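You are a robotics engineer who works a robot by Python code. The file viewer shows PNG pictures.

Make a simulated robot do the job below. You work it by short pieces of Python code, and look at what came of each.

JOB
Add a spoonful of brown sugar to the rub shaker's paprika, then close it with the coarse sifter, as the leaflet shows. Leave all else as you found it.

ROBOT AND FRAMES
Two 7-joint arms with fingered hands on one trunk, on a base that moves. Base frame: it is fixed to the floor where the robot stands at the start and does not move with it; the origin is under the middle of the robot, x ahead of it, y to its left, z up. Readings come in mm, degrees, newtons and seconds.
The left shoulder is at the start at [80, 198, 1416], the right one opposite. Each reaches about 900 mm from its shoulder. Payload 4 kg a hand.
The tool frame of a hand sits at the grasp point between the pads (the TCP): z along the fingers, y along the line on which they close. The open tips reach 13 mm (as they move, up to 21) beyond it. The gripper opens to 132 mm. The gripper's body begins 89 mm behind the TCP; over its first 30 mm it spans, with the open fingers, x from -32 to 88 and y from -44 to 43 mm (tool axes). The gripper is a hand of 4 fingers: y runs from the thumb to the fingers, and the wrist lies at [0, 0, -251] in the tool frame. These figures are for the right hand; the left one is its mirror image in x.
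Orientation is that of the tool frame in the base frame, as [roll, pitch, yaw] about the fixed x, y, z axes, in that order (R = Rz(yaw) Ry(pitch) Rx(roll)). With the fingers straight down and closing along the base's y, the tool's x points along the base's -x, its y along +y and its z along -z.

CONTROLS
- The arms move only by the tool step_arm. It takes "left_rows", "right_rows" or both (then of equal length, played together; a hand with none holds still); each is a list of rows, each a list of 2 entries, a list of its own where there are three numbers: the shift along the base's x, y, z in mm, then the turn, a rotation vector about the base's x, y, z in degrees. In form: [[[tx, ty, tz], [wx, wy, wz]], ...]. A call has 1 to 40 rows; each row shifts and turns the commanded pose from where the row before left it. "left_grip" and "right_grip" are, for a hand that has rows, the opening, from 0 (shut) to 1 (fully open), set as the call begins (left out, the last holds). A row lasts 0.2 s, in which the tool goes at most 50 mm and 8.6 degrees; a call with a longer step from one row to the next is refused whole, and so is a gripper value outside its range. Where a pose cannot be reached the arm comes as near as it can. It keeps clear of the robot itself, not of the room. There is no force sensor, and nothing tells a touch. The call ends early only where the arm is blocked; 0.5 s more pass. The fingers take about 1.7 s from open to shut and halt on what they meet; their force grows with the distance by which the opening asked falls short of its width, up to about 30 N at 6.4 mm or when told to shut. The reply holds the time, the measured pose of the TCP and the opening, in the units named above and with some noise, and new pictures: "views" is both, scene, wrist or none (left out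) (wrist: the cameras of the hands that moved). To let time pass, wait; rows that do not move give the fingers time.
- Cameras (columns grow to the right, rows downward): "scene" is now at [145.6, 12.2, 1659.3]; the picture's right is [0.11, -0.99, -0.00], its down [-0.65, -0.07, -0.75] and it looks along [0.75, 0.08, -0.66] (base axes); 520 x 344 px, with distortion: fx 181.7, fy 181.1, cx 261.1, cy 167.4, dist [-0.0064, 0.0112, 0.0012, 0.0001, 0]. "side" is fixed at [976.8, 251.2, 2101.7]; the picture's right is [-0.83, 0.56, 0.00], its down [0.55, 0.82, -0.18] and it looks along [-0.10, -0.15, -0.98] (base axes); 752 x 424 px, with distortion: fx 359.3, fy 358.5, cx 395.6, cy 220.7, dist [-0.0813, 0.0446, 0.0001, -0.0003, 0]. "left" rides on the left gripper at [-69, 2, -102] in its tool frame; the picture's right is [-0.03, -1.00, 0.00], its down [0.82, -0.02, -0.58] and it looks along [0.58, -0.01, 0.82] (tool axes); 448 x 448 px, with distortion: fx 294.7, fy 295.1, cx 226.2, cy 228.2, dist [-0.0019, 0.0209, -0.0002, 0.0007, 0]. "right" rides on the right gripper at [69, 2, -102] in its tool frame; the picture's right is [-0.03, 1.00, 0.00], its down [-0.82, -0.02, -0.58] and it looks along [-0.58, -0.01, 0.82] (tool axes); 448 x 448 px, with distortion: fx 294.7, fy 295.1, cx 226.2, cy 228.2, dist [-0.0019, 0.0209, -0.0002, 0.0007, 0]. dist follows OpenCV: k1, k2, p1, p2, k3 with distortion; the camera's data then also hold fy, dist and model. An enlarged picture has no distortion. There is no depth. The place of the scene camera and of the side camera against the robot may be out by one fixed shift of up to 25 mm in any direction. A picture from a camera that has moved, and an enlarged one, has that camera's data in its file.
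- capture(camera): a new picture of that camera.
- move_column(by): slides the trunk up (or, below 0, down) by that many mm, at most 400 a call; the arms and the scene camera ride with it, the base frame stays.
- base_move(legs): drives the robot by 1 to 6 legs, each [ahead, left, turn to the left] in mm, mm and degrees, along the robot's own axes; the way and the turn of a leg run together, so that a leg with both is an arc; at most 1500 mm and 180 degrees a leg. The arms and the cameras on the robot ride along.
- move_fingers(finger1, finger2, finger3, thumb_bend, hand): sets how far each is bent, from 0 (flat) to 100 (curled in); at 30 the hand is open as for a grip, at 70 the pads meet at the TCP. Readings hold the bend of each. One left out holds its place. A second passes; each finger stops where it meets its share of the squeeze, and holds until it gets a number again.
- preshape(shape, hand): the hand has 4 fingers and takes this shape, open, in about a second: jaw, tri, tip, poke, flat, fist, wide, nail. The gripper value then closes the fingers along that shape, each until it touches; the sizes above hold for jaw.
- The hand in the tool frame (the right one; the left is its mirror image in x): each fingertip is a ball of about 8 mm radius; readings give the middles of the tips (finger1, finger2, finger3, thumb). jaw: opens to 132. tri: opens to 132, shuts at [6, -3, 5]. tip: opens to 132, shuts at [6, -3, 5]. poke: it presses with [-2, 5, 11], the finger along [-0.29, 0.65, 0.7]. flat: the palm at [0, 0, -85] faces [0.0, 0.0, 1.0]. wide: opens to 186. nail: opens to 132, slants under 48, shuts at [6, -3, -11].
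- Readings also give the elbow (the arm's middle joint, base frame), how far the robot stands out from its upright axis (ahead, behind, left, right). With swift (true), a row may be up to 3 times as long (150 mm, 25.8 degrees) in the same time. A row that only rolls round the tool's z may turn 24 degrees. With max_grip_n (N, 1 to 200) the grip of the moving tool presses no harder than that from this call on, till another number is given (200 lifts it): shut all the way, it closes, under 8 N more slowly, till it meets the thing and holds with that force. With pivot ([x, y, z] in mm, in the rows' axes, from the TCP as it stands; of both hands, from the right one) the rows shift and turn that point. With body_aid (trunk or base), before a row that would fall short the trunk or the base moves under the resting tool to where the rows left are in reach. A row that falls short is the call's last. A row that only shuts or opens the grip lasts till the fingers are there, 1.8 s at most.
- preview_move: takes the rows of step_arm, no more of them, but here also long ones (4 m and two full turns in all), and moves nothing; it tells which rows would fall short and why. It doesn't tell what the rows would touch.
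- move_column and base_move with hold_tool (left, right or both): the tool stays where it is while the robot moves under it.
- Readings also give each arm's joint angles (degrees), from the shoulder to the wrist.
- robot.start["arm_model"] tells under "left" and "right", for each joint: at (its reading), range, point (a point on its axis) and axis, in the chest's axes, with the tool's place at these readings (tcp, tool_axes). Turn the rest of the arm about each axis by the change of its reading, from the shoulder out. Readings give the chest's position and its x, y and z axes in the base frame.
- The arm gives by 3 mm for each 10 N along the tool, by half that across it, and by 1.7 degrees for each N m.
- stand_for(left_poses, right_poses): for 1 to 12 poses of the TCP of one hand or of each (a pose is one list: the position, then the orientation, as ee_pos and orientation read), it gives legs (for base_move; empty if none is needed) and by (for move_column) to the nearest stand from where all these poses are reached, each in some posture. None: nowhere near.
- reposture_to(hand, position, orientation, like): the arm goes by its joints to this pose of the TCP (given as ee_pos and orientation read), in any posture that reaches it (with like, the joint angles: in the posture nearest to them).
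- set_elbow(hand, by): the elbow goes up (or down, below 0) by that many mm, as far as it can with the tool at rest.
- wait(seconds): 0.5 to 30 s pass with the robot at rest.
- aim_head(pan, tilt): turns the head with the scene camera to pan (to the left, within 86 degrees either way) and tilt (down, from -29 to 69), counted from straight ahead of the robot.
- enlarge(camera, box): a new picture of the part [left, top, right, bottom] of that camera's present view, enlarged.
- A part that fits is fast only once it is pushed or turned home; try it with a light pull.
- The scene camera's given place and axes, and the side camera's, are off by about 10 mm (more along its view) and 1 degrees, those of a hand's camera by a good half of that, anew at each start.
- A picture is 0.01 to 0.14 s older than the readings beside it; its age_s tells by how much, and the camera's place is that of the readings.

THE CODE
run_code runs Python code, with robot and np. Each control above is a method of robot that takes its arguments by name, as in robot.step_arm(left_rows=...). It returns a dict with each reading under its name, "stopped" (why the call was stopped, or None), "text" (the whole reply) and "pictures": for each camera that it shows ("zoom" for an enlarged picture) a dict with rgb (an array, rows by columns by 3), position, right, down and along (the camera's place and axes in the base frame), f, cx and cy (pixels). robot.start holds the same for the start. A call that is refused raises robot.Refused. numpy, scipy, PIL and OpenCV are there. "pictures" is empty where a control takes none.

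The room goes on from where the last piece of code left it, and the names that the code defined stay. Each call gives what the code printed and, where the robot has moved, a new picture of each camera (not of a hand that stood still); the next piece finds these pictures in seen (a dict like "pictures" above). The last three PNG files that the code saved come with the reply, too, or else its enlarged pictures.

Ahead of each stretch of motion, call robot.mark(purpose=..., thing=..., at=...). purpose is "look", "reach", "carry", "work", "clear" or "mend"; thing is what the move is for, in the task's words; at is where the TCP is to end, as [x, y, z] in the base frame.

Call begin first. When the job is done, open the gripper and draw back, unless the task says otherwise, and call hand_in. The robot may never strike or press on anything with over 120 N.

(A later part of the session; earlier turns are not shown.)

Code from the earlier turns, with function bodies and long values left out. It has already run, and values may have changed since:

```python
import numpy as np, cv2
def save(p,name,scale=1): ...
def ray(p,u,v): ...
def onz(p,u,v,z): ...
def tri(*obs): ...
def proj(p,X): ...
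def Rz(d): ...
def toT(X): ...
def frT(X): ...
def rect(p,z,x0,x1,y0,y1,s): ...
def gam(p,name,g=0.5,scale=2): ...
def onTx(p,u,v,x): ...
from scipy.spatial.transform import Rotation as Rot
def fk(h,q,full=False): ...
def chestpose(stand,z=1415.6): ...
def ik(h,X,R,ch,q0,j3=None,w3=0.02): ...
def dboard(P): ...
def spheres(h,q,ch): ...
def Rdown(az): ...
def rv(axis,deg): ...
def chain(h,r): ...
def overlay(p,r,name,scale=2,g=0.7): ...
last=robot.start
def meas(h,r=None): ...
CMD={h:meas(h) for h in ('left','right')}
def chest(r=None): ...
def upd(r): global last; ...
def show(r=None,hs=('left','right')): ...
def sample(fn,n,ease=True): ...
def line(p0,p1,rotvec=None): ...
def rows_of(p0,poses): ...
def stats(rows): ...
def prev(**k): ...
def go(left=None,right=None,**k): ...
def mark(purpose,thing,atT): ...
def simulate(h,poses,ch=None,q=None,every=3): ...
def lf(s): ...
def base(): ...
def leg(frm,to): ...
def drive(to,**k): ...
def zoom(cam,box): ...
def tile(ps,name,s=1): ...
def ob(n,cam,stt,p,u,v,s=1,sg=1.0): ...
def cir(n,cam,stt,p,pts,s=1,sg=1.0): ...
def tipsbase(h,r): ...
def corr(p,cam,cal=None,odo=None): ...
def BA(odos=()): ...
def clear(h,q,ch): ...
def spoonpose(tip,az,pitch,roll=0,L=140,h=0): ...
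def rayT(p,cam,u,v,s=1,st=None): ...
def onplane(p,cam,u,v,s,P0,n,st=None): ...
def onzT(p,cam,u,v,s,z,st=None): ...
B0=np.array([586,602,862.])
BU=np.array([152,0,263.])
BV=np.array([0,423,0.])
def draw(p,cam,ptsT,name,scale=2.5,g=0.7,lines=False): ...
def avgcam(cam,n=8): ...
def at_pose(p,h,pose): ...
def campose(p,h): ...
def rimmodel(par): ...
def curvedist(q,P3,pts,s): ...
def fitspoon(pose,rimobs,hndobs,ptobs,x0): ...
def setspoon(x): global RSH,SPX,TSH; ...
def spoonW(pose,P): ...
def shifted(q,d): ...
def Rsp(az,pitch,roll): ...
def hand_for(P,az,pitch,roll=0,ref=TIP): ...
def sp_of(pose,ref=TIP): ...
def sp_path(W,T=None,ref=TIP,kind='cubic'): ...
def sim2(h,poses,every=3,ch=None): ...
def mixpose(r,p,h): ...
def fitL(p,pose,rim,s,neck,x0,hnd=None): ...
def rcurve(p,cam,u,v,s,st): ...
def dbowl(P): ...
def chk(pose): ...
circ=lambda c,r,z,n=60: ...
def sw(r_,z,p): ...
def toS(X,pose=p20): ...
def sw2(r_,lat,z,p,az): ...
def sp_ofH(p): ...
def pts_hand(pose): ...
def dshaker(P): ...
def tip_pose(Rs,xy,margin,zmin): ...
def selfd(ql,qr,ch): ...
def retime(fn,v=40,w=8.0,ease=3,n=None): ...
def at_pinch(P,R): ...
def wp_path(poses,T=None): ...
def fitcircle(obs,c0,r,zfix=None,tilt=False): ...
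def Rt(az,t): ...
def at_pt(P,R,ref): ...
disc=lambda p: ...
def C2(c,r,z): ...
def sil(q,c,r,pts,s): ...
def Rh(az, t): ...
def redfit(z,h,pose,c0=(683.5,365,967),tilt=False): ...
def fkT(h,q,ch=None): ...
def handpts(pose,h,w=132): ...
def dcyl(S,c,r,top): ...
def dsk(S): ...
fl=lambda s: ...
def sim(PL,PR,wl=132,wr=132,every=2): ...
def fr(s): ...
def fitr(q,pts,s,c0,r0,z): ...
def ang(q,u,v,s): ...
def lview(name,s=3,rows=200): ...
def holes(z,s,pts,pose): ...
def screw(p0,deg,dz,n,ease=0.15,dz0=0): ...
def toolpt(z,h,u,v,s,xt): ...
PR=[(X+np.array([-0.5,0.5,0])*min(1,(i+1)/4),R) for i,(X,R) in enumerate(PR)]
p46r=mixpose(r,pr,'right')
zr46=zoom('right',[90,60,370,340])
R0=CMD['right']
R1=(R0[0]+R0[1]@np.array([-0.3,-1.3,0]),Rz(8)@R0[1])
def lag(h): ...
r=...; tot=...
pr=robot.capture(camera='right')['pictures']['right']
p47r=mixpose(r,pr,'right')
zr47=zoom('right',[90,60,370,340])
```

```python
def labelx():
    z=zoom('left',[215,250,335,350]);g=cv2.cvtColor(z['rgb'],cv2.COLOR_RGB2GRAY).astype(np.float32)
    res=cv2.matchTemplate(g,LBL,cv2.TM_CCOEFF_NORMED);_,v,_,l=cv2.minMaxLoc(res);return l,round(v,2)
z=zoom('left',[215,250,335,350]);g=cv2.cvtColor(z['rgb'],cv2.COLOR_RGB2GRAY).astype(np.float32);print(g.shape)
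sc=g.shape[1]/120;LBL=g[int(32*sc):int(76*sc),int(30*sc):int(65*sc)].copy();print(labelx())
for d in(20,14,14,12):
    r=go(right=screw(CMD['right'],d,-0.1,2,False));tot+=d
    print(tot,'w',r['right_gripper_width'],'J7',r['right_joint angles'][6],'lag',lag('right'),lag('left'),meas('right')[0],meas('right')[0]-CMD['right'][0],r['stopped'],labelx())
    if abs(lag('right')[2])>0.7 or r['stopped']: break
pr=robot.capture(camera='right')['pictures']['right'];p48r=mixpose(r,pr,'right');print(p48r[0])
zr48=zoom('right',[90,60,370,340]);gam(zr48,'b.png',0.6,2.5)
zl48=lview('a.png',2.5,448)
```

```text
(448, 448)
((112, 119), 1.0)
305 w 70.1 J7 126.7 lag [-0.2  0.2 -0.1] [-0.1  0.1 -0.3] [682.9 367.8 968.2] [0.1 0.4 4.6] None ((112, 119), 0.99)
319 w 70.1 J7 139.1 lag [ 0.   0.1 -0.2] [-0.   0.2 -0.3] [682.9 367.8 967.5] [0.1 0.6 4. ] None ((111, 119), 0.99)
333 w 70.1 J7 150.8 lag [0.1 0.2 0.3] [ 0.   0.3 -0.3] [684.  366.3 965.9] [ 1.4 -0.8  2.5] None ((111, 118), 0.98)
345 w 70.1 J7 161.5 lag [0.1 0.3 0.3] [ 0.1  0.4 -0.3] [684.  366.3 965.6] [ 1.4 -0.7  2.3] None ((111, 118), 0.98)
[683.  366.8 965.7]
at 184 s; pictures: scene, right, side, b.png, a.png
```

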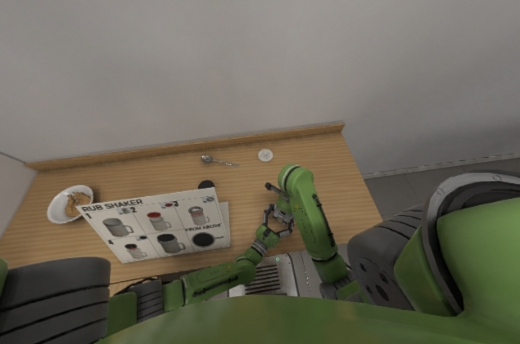

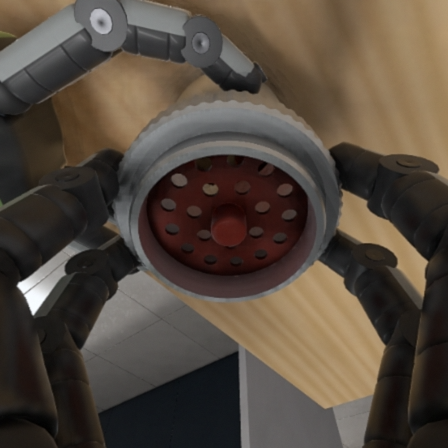

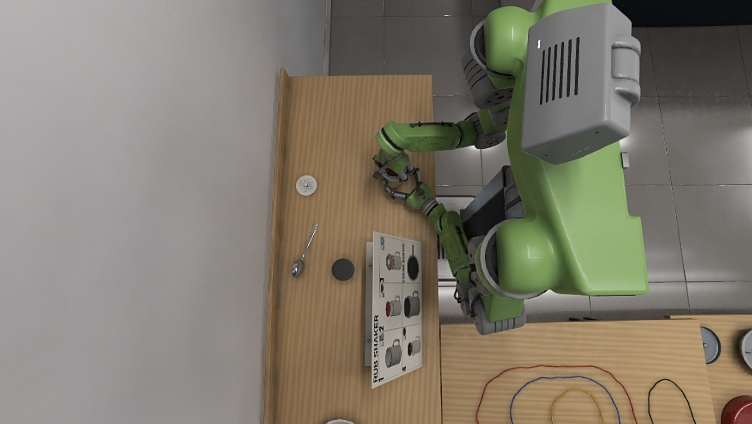

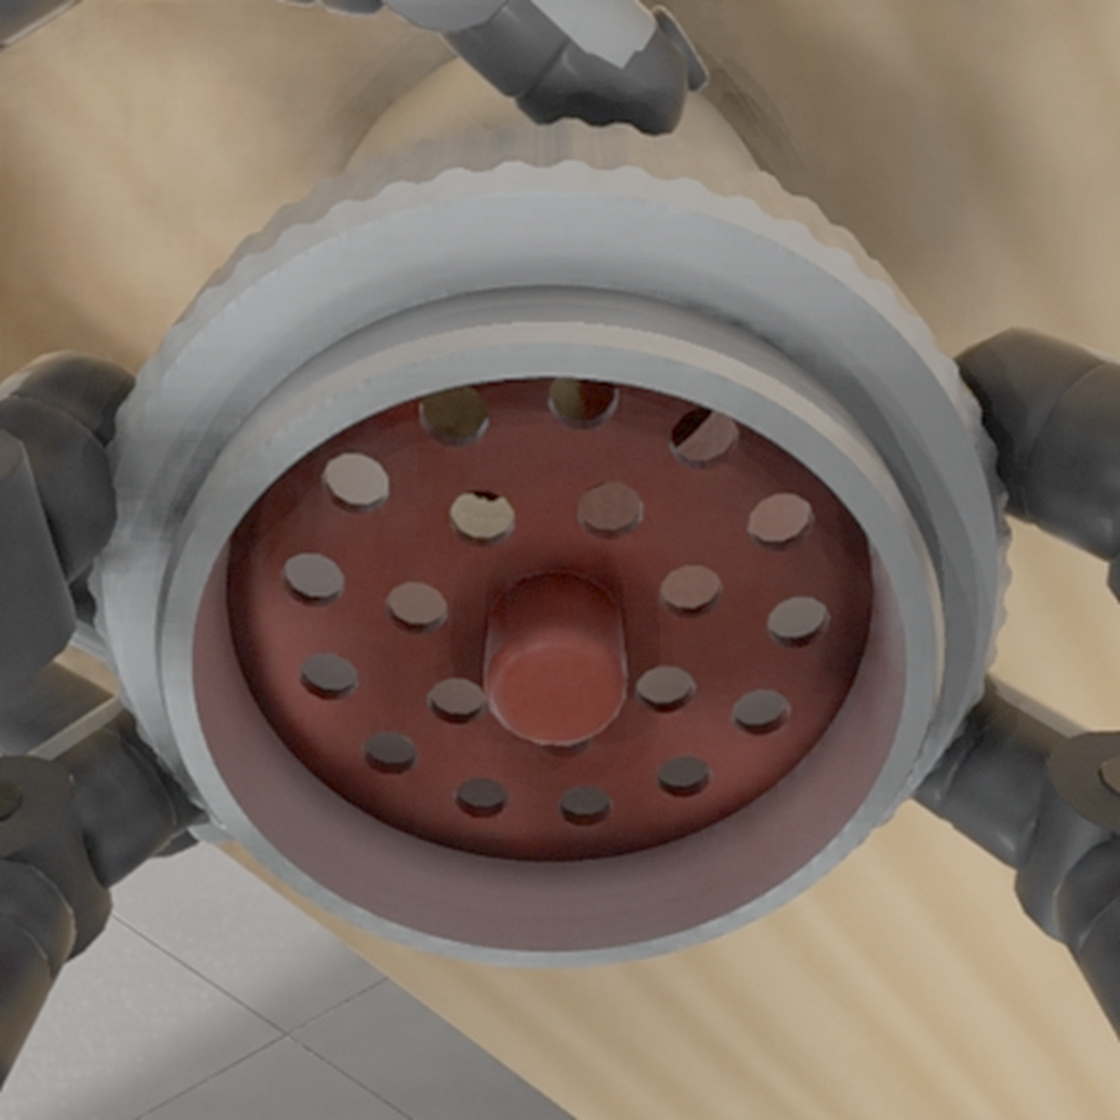

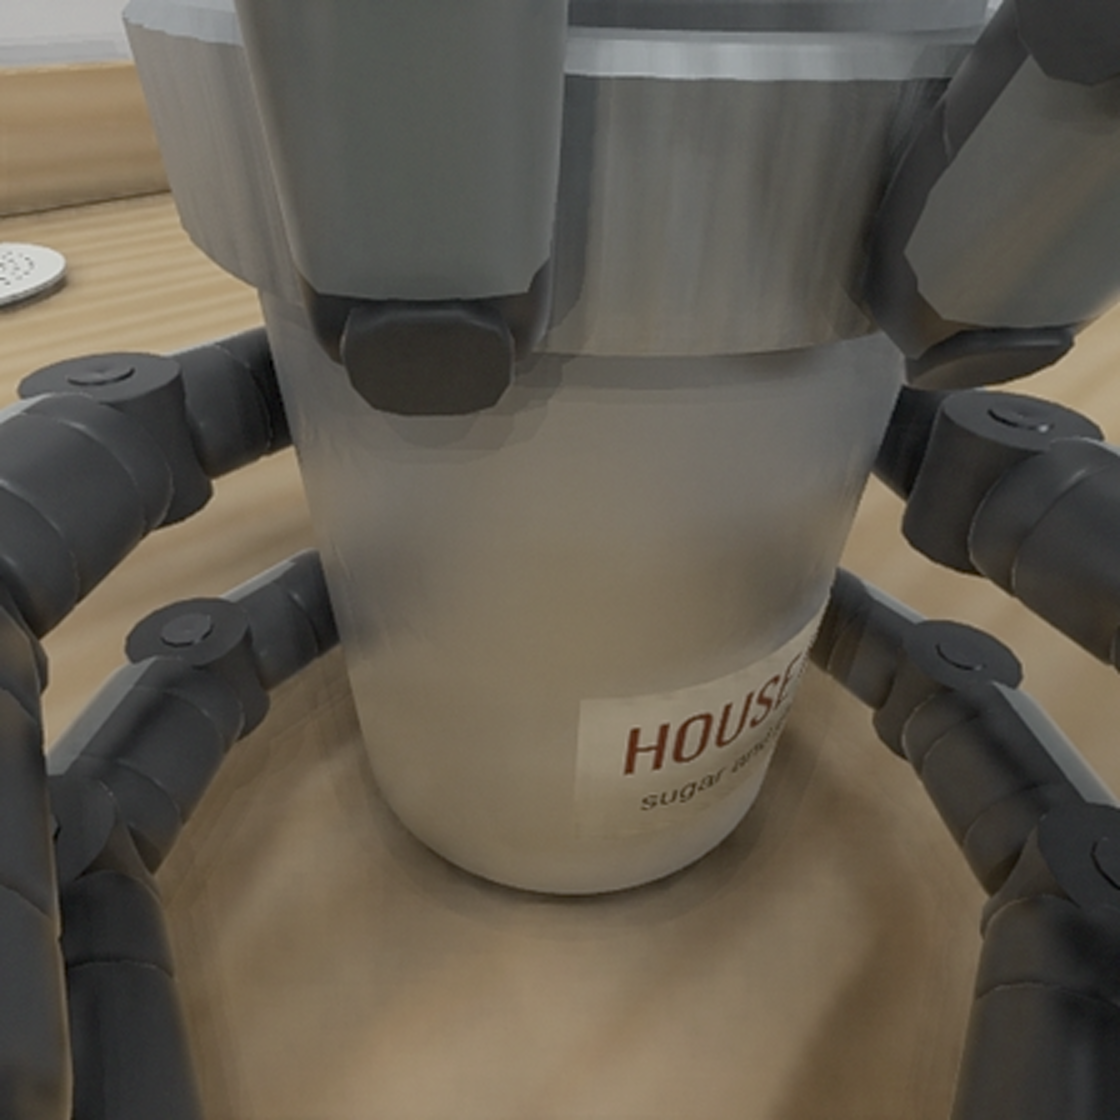

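```python
r=go(right=[CMD['right']],right_grip=0.75)
PR=screw(CMD['right'],-120,0.8,7,0.2)
r=go(right=PR)
r=go(right=[CMD['right']]*6,right_grip=0.0)
print('w',r['right_gripper_width'],r['right_joint angles'][6],lag('right'),lag('left'),meas('right')[0]-CMD['right'][0])
tot=0
for d in(24,12,12,12,12):
    r=go(right=screw(CMD['right'],d,-0.1-(0.8 if tot==0 else 0),3 if d>20 else 2,False));tot+=d
    lb=labelx()
    print(tot,'w',r['right_gripper_width'],'J7',r['right_joint angles'][6],'lag',lag('right'),lag('left'),meas('right')[0],meas('right')[0]-CMD['right'][0],r['stopped'],lb)
    if abs(lag('right')[2])>0.7 or r['stopped'] or abs(lb[0][0]-111)>4: break
pr=robot.capture(camera='right')['pictures']['right'];p49r=mixpose(r,pr,'right');print(p49r[0])
zr49=zoom('right',[90,60,370,340]);gam(zr49,'b.png',0.6,2.5)
zl49=lview('a.png',2.5,448)
```

```text
w 69.6 55.1 [-0.2  0.2 -0.3] [-0.   0.  -0.4] [ 0.2 -0.9 -0.1]
24 w 69.6 J7 76.5 lag [-0.1  0.4 -0.1] [ 0.   0.1 -0.4] [684.6 366.9 963.9] [ 2.1 -1.1  0.7] None ((112, 117), 0.98)
36 w 69.6 J7 87.7 lag [-0.2  0.2 -0.2] [ 0.1  0.1 -0.4] [684.2 366.8 964.4] [ 1.6 -1.1  1.3] None ((111, 118), 0.99)
48 w 69.6 J7 97.8 lag [-0.1  0.3  0.1] [ 0.1  0.2 -0.7] [684.6 366.9 963.6] [ 1.9 -0.9  0.6] None ((109, 118), 0.97)
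60 w 69.6 J7 108.3 lag [-0.2  0.2  1.1] [ 0.   0.1 -1.4] [682.7 367.5 963.2] [-0.1 -0.2  0.3] None ((103, 120), 0.95)
[682.  367.6 962.7]
at 196 s; pictures: scene, right, side, b.png, a.png
```

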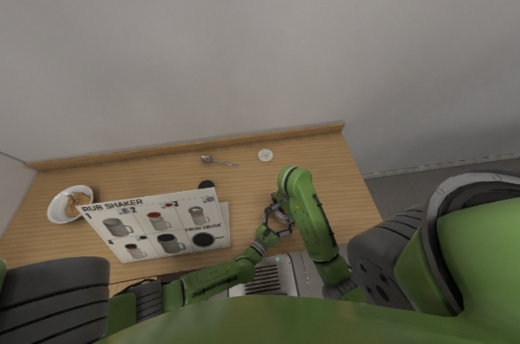

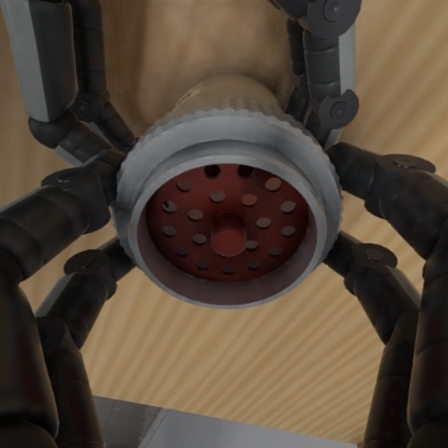

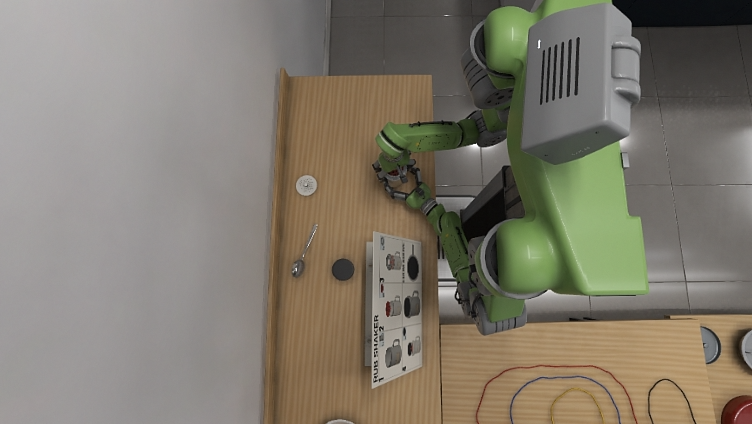

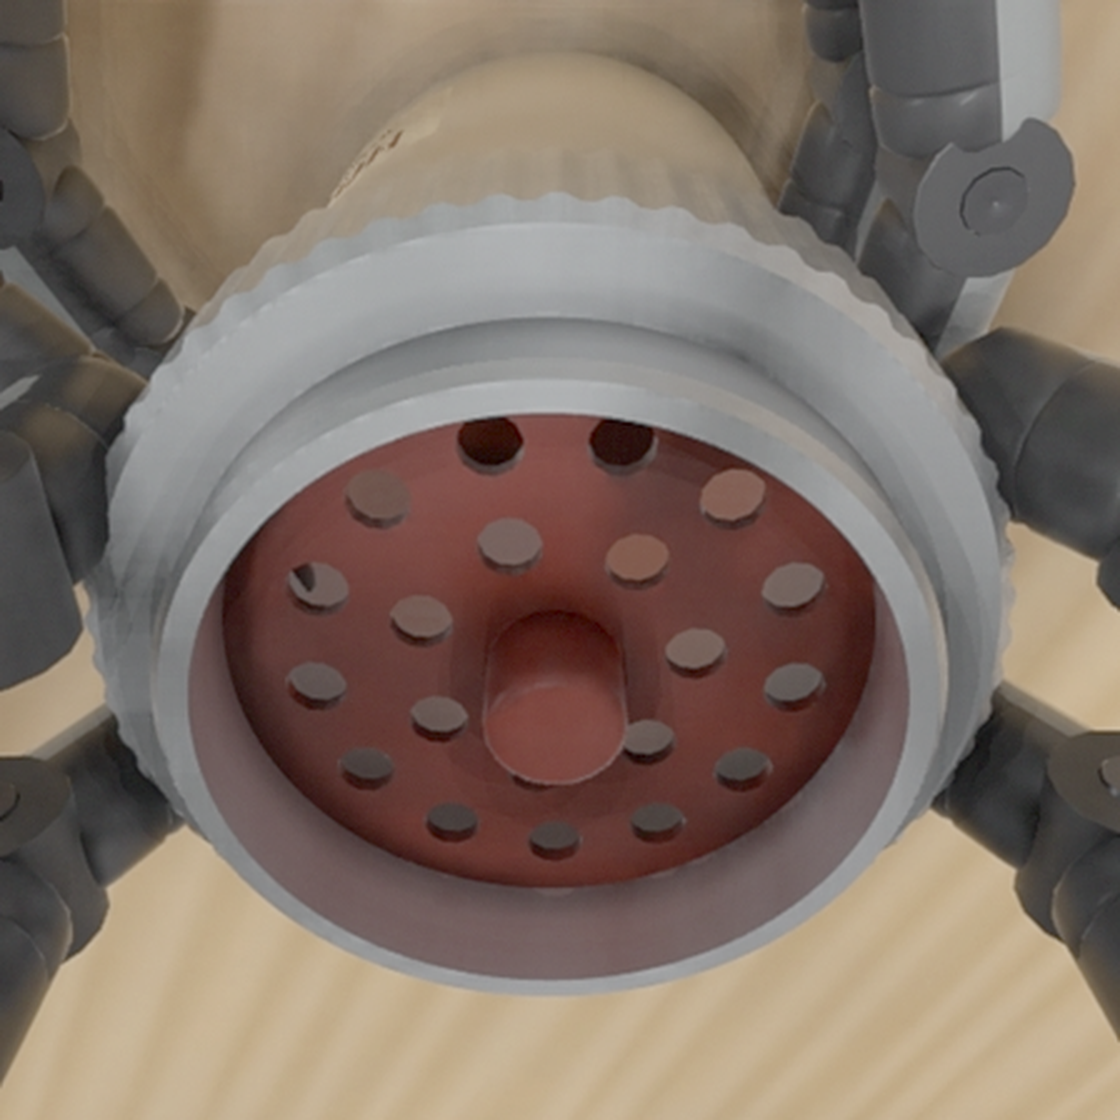

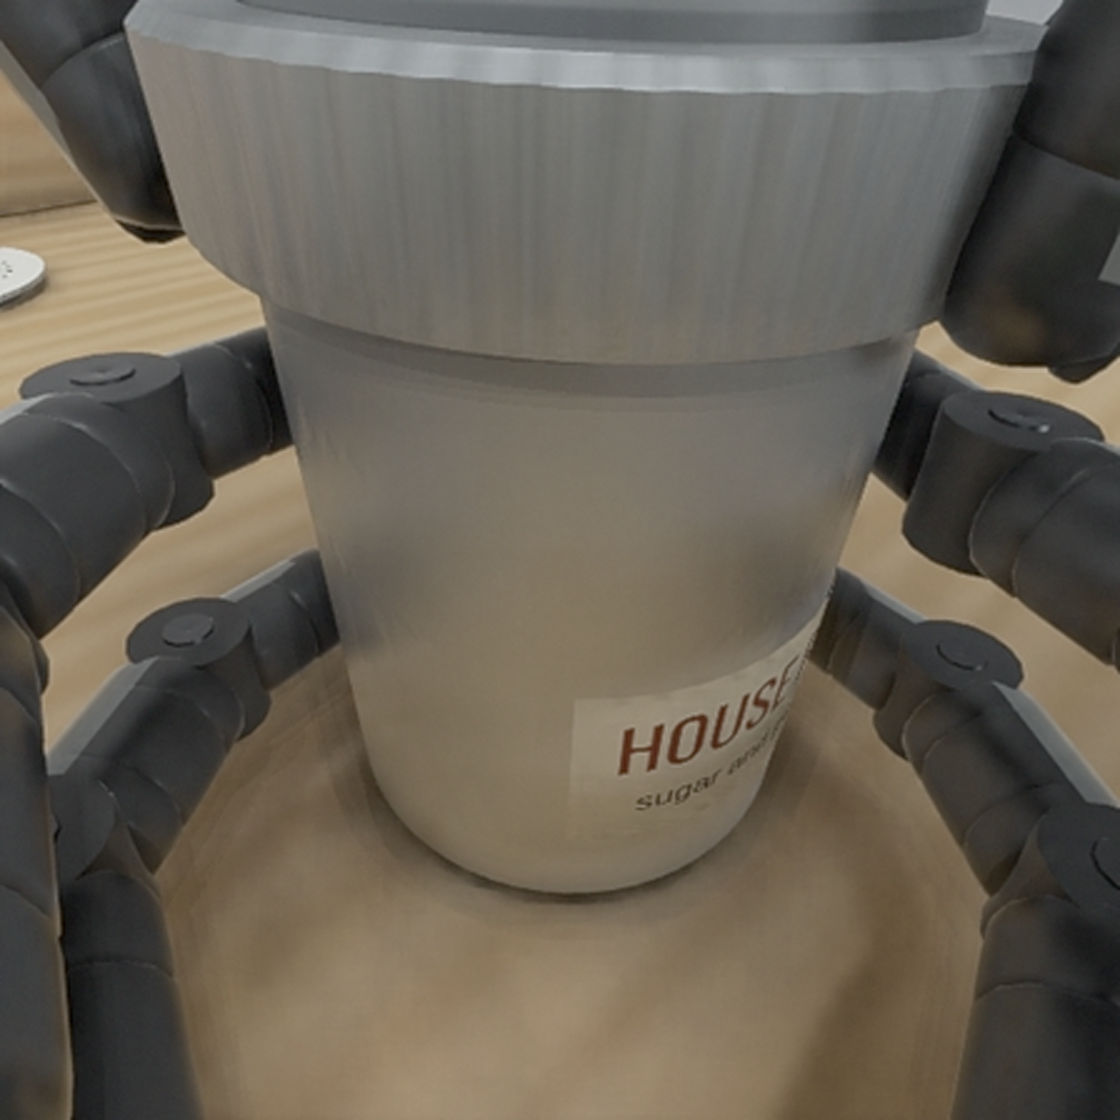

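```python
r=go(right=screw(CMD['right'],8,-0.1,2,False));tot+=8
print(tot,'w',r['right_gripper_width'],'J7',r['right_joint angles'][6],'lag',lag('right'),lag('left'),meas('right')[0],meas('right')[0]-CMD['right'][0],r['stopped'],labelx())
pr=robot.capture(camera='right')['pictures']['right'];p50r=mixpose(r,pr,'right');print(p50r[0])
zr50=zoom('right',[90,60,370,340]);gam(zr50,'b.png',0.6,2.5)
zl50=lview('a.png',2.5,448)
```

```text
68 w 69.7 J7 114.8 lag [-0.   0.4  1.6] [ 0.   0.1 -1.8] [682.5 367.5 962.9] [-0.2 -0.1  0.1] None ((95, 121), 0.92)
[681.4 368.  962.5]
at 197 s; pictures: scene, right, side, b.png, a.png
```

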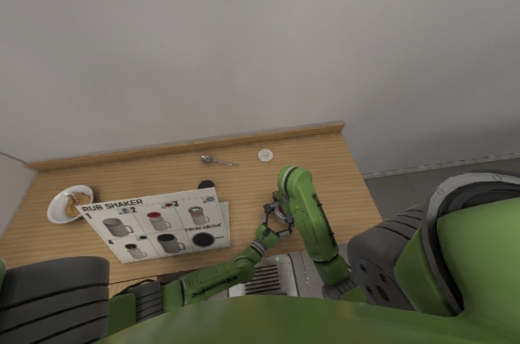

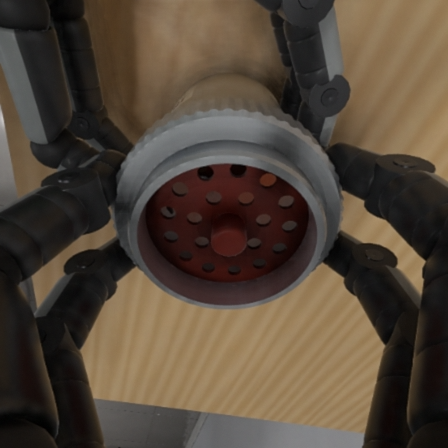

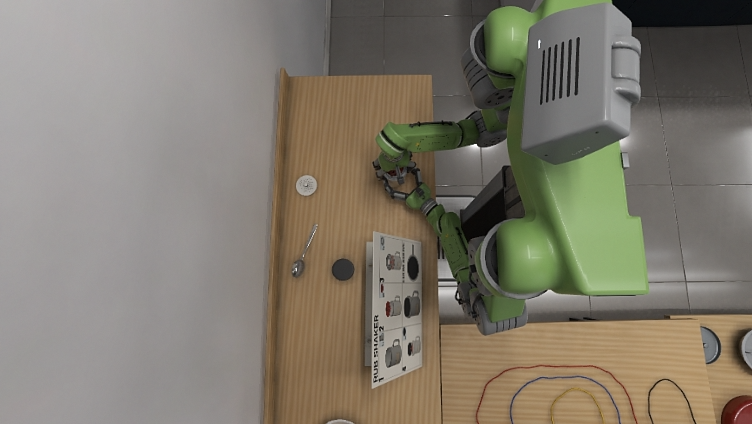

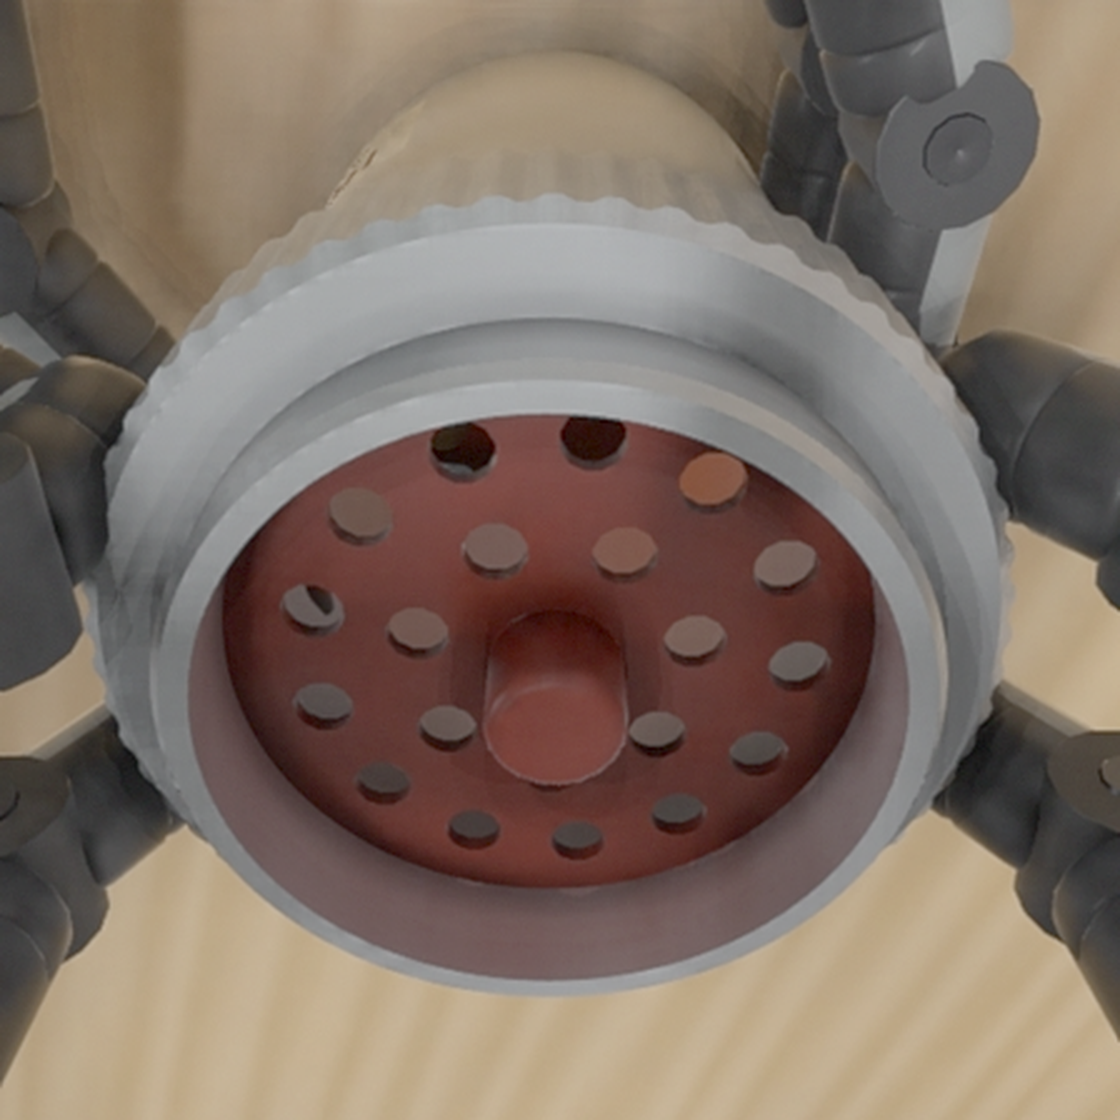

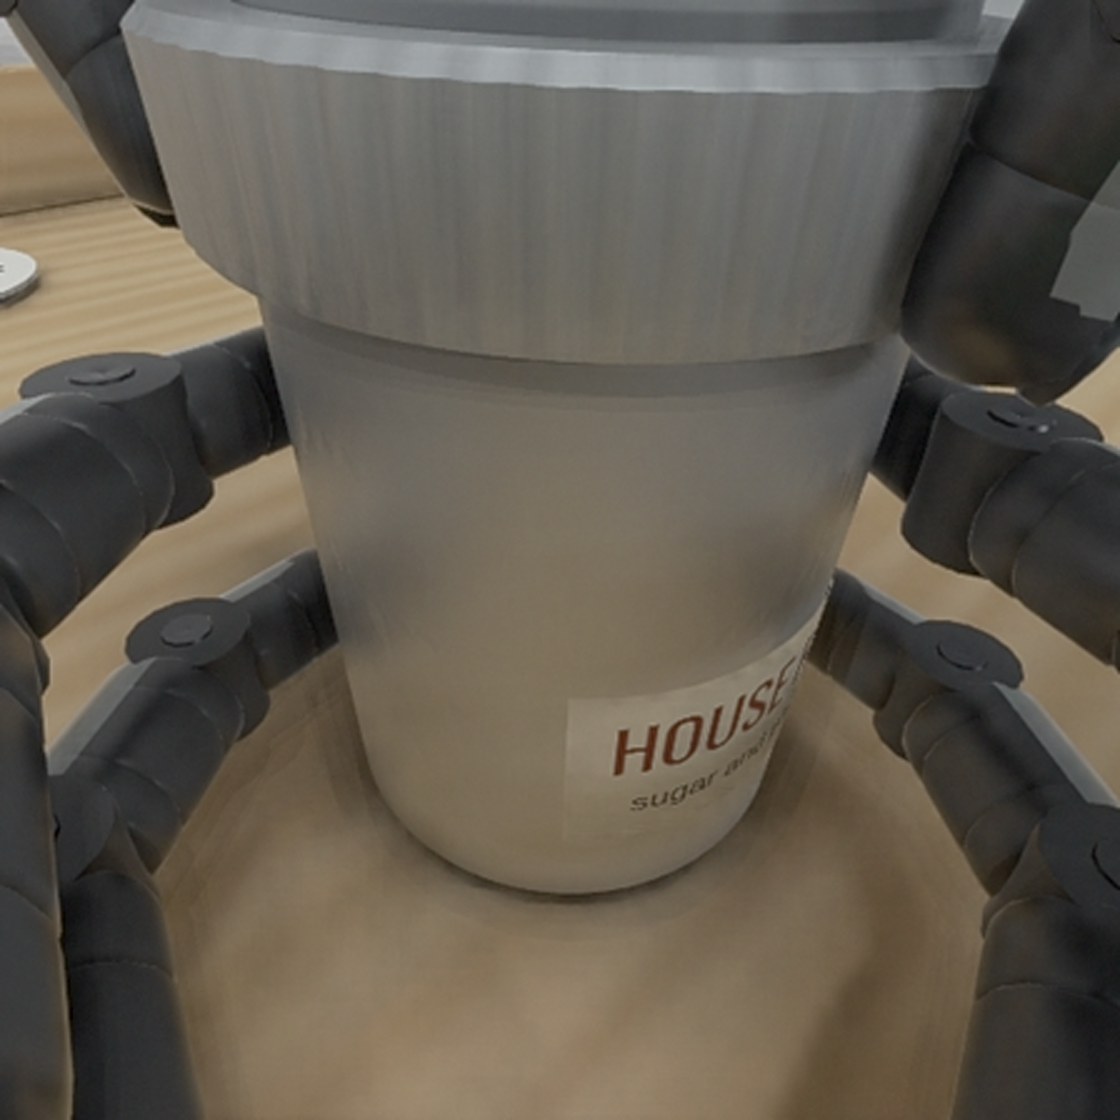

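```python
r=go(right=screw(CMD['right'],8,0,2,False));tot+=8
print(tot,'w',r['right_gripper_width'],'J7',r['right_joint angles'][6],'lag',lag('right'),lag('left'),meas('right')[0],meas('right')[0]-CMD['right'][0],r['stopped'],labelx())
pr=robot.capture(camera='right')['pictures']['right'];p51r=mixpose(r,pr,'right');print(p51r[0])
zr51=zoom('right',[90,60,370,340]);gam(zr51,'b.png',0.6,2.5)
```

```text
76 w 69.9 J7 121.2 lag [0.1 0.3 2.7] [ 0.2  0.2 -2.6] [682.8 367.5 962. ] [-0.   0.1 -0.8] None ((79, 122), 0.88)
[681.8 367.9 961.7]
at 198 s; pictures: scene, right, side, b.png
```

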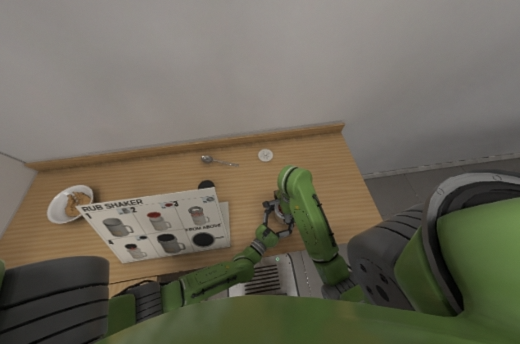

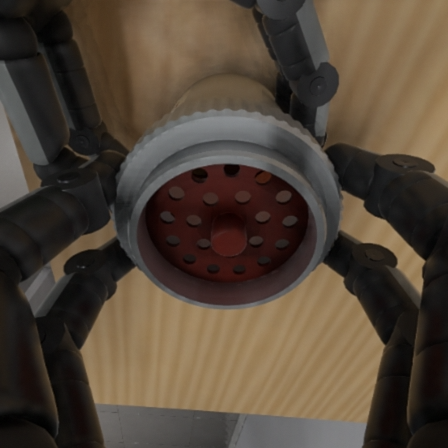

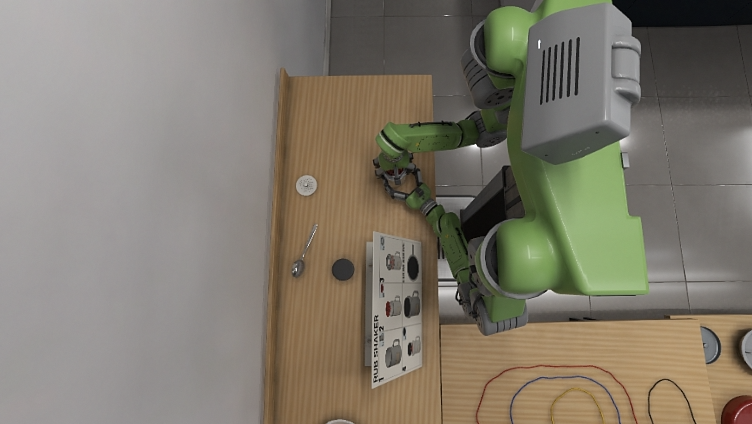

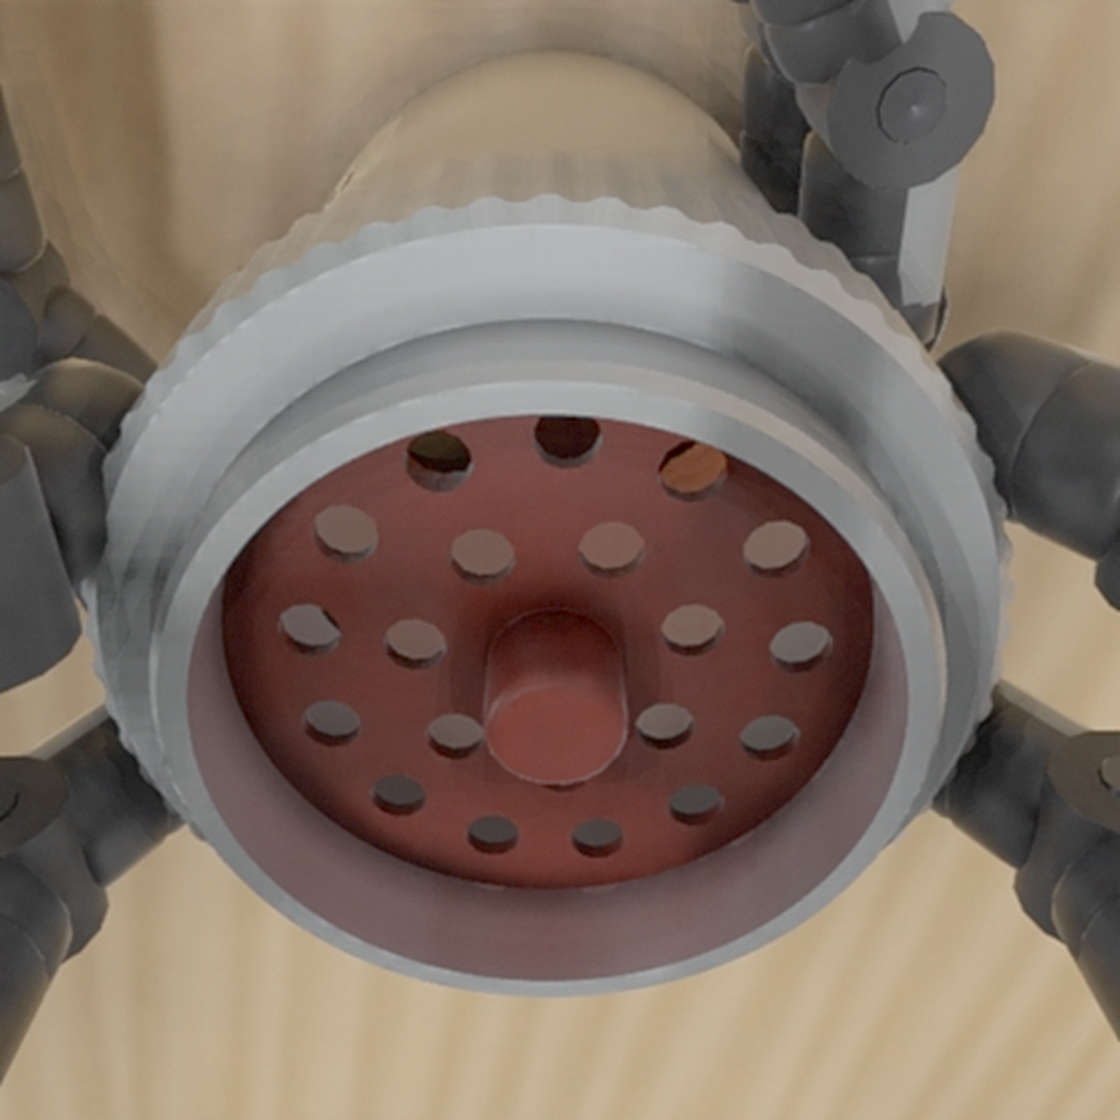

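```python
CP=np.array([860.,700.])
z=zoom('side',[318,245,368,295]);draw(z,'side',circ(CP,37.6,875),'a.png',1.2)
z2=zoom('scene',[185,165,235,205]);draw(z2,'scene',circ(CP,37.6,875),'b.png',1.2)
ch=chest(); print(ch[0],last['right_elbow'])
def Rtilt(az,d,t):
    # wrist leans toward azimuth d by t
    return rv([-np.sin(np.radians(d)),np.cos(np.radians(d)),0],t)@Rdown(az)
for zc in(1433,1415):
  c2=(np.r_[ch[0][:2],zc],ch[1])
  for d,t in[(0,0),(-45,3),(-45,5),(-45,8),(0,3),(0,5),(-90,3),(-90,5)]:
    R=Rtilt(0,d,t);X=np.r_[CP,871]-5*R[:,2]
    q,e=ik('right',X,R,c2,[-45,20,20,25,150,100,-90]);o=[]
    for dj in(-15,0,15):
        q2,e2=ik('right',X,R,c2,q,j3=q[2]+dj);o.append((clear('right',q2,c2)[0],round(e2,1)))
    print(zc,d,t,np.round(q),round(e,1),o)
```

```text
[ 390.9  506.4 1432.8] [494.8, 21.4, 1121.3]
1433 0 0 [-45.  40.  14.  22. 153.  91. -72.] 0.0 [(-18, np.float64(0.0)), (-9, np.float64(0.0)), (9, np.float64(0.0))]
1433 -45 3 [-44.  40.  14.  22. 156.  91. -74.] 0.0 [(-12, np.float64(0.0)), (-4, np.float64(0.0)), (12, np.float64(0.0))]
1433 -45 5 [-43.  40.  14.  22. 158.  91. -75.] 0.0 [(-7, np.float64(0.0)), (0, np.float64(0.0)), (15, np.float64(0.0))]
1433 -45 8 [-41.  41.  13.  21. 162.  90. -77.] 0.0 [(1, np.float64(0.0)), (7, np.float64(0.0)), (9, np.float64(0.0))]
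1433 0 3 [-44.  48.   8.  16. 156.  88. -72.] 0.0 [(-4, np.float64(0.0)), (7, np.float64(0.0)), (16, np.float64(0.0))]
1433 0 5 [-43.  59.  -5.  13. 159.  84. -72.] 0.0 [(19, np.float64(0.0)), (22, np.float64(0.0)), (19, np.float64(0.0))]
1433 -90 3 [-44.  35.  18.  26. 155.  91. -74.] 0.0 [(-20, np.float64(0.0)), (-13, np.float64(0.0)), (6, np.float64(0.0))]
1433 -90 5 [-43.  32.  20.  28. 157.  91. -75.] 0.0 [(-18, np.float64(0.0)), (-12, np.float64(0.0)), (5, np.float64(0.0))]
1415 0 0 [-45.  36.  18.  26. 151.  97. -74.] 0.0 [(-27, np.float64(0.0)), (-19, np.float64(0.0)), (0, np.float64(0.0))]
1415 -45 3 [-44.  37.  18.  26. 154.  97. -76.] 0.0 [(-19, np.float64(0.0)), (-13, np.float64(0.0)), (4, np.float64(0.0))]
1415 -45 5 [-43.  37.  18.  26. 156.  97. -77.] 0.0 [(-14, np.float64(0.0)), (-9, np.float64(0.0)), (8, np.float64(0.0))]
1415 -45 8 [-41.  37.  17.  25. 159.  96. -79.] 0.0 [(-5, np.float64(0.0)), (-1, np.float64(0.0)), (9, np.float64(0.0))]
1415 0 3 [-44.  42.  14.  22. 153.  96. -75.] 0.0 [(-15, np.float64(0.0)), (-7, np.float64(0.0)), (10, np.float64(0.0))]
1415 0 5 [-43.  47.  10.  18. 155.  94. -76.] 0.0 [(-8, np.float64(0.0)), (2, np.float64(0.0)), (16, np.float64(0.0))]
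1415 -90 3 [-44.  32.  21.  29. 153.  97. -76.] 0.0 [(-25, np.float64(0.0)), (-20, np.float64(0.0)), (-2, np.float64(0.0))]
1415 -90 5 [-43.  29.  23.  31. 155.  96. -76.] 0.0 [(-21, np.float64(0.0)), (-18, np.float64(0.0)), (-4, np.float64(0.0))]
at 198 s; pictures: a.png, b.png
```

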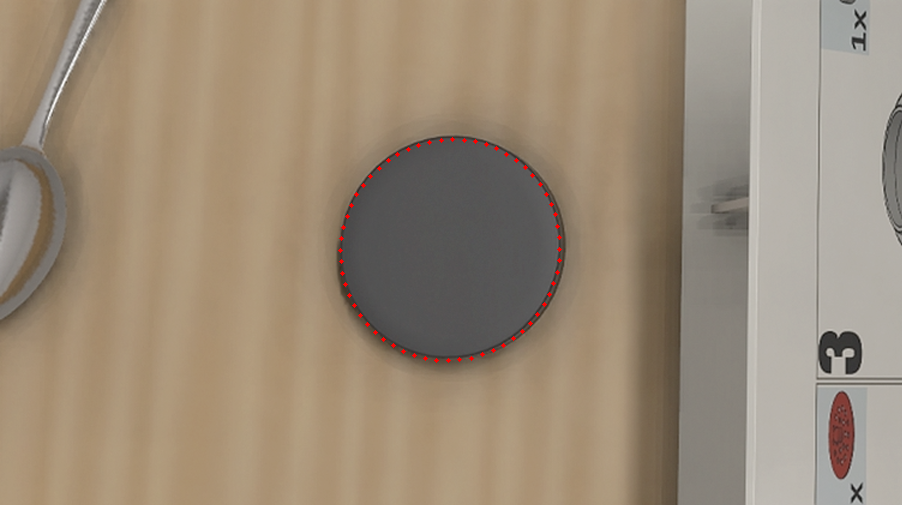

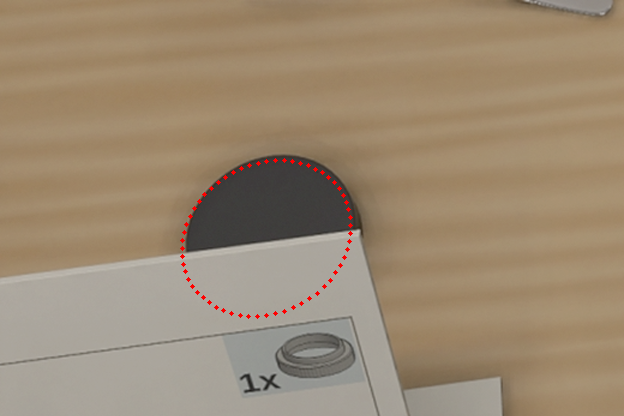

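```python
def armpts(h,rr=40):
    c,Rc=chest();X,R,P,A=fk(h,last[h+'_joint angles'],True);P=[c+Rc@p for p in P];A=[Rc@a for a in A]
    return P,A
P,A=armpts('right');print(np.array(P),np.array(A))
def outline(a,b,cam,rr):
    d=(b-a)/np.linalg.norm(b-a);pts=[]
    for t in np.linspace(0,1,14):
        p=a+(b-a)*t;u=np.cross(d,p-cam);u/=np.linalg.norm(u);pts+=[p,p+u*rr,p-u*rr]
    return pts
z=zoom('side',[360,90,520,190]);cp=toT(corr(z,'side')['position'])
draw(z,'side',outline(P[3],P[5],cp,40),'a.png',1.6)
z=zoom('scene',[250,150,400,320]);cp=toT(corr(z,'scene')['position'])
Pl,Al=armpts('left')
draw(z,'scene',outline(P[3],P[5],cp,40),'b.png',2.5)
z=zoom('scene',[110,215,290,335])
draw(z,'scene',outline(Pl[3],Pl[5],cp,40),'c.png',2.0)
print(B0,BU,BV)
```

```text
[[ 469.3  309.  1533. ]
 [ 469.4  309.  1432.9]
 [ 382.5  285.5 1291.2]
 [ 399.4  290.  1120.3]
 [ 499.6  317.1 1128. ]
 [ 681.8  366.6 1214.1]
 [ 681.5  366.6 1144.1]] [[ 0.  -0.  -1. ]
 [ 0.3 -1.   0. ]
 [ 0.3 -1.   0. ]
 [ 0.3 -1.   0. ]
 [ 0.9  0.2  0.4]
 [ 0.7  0.6 -0.5]
 [-0.  -0.  -1. ]]
[586. 602. 862.] [152.   0. 263.] [  0. 423.   0.]
at 198 s; pictures: a.png, b.png, c.png
```

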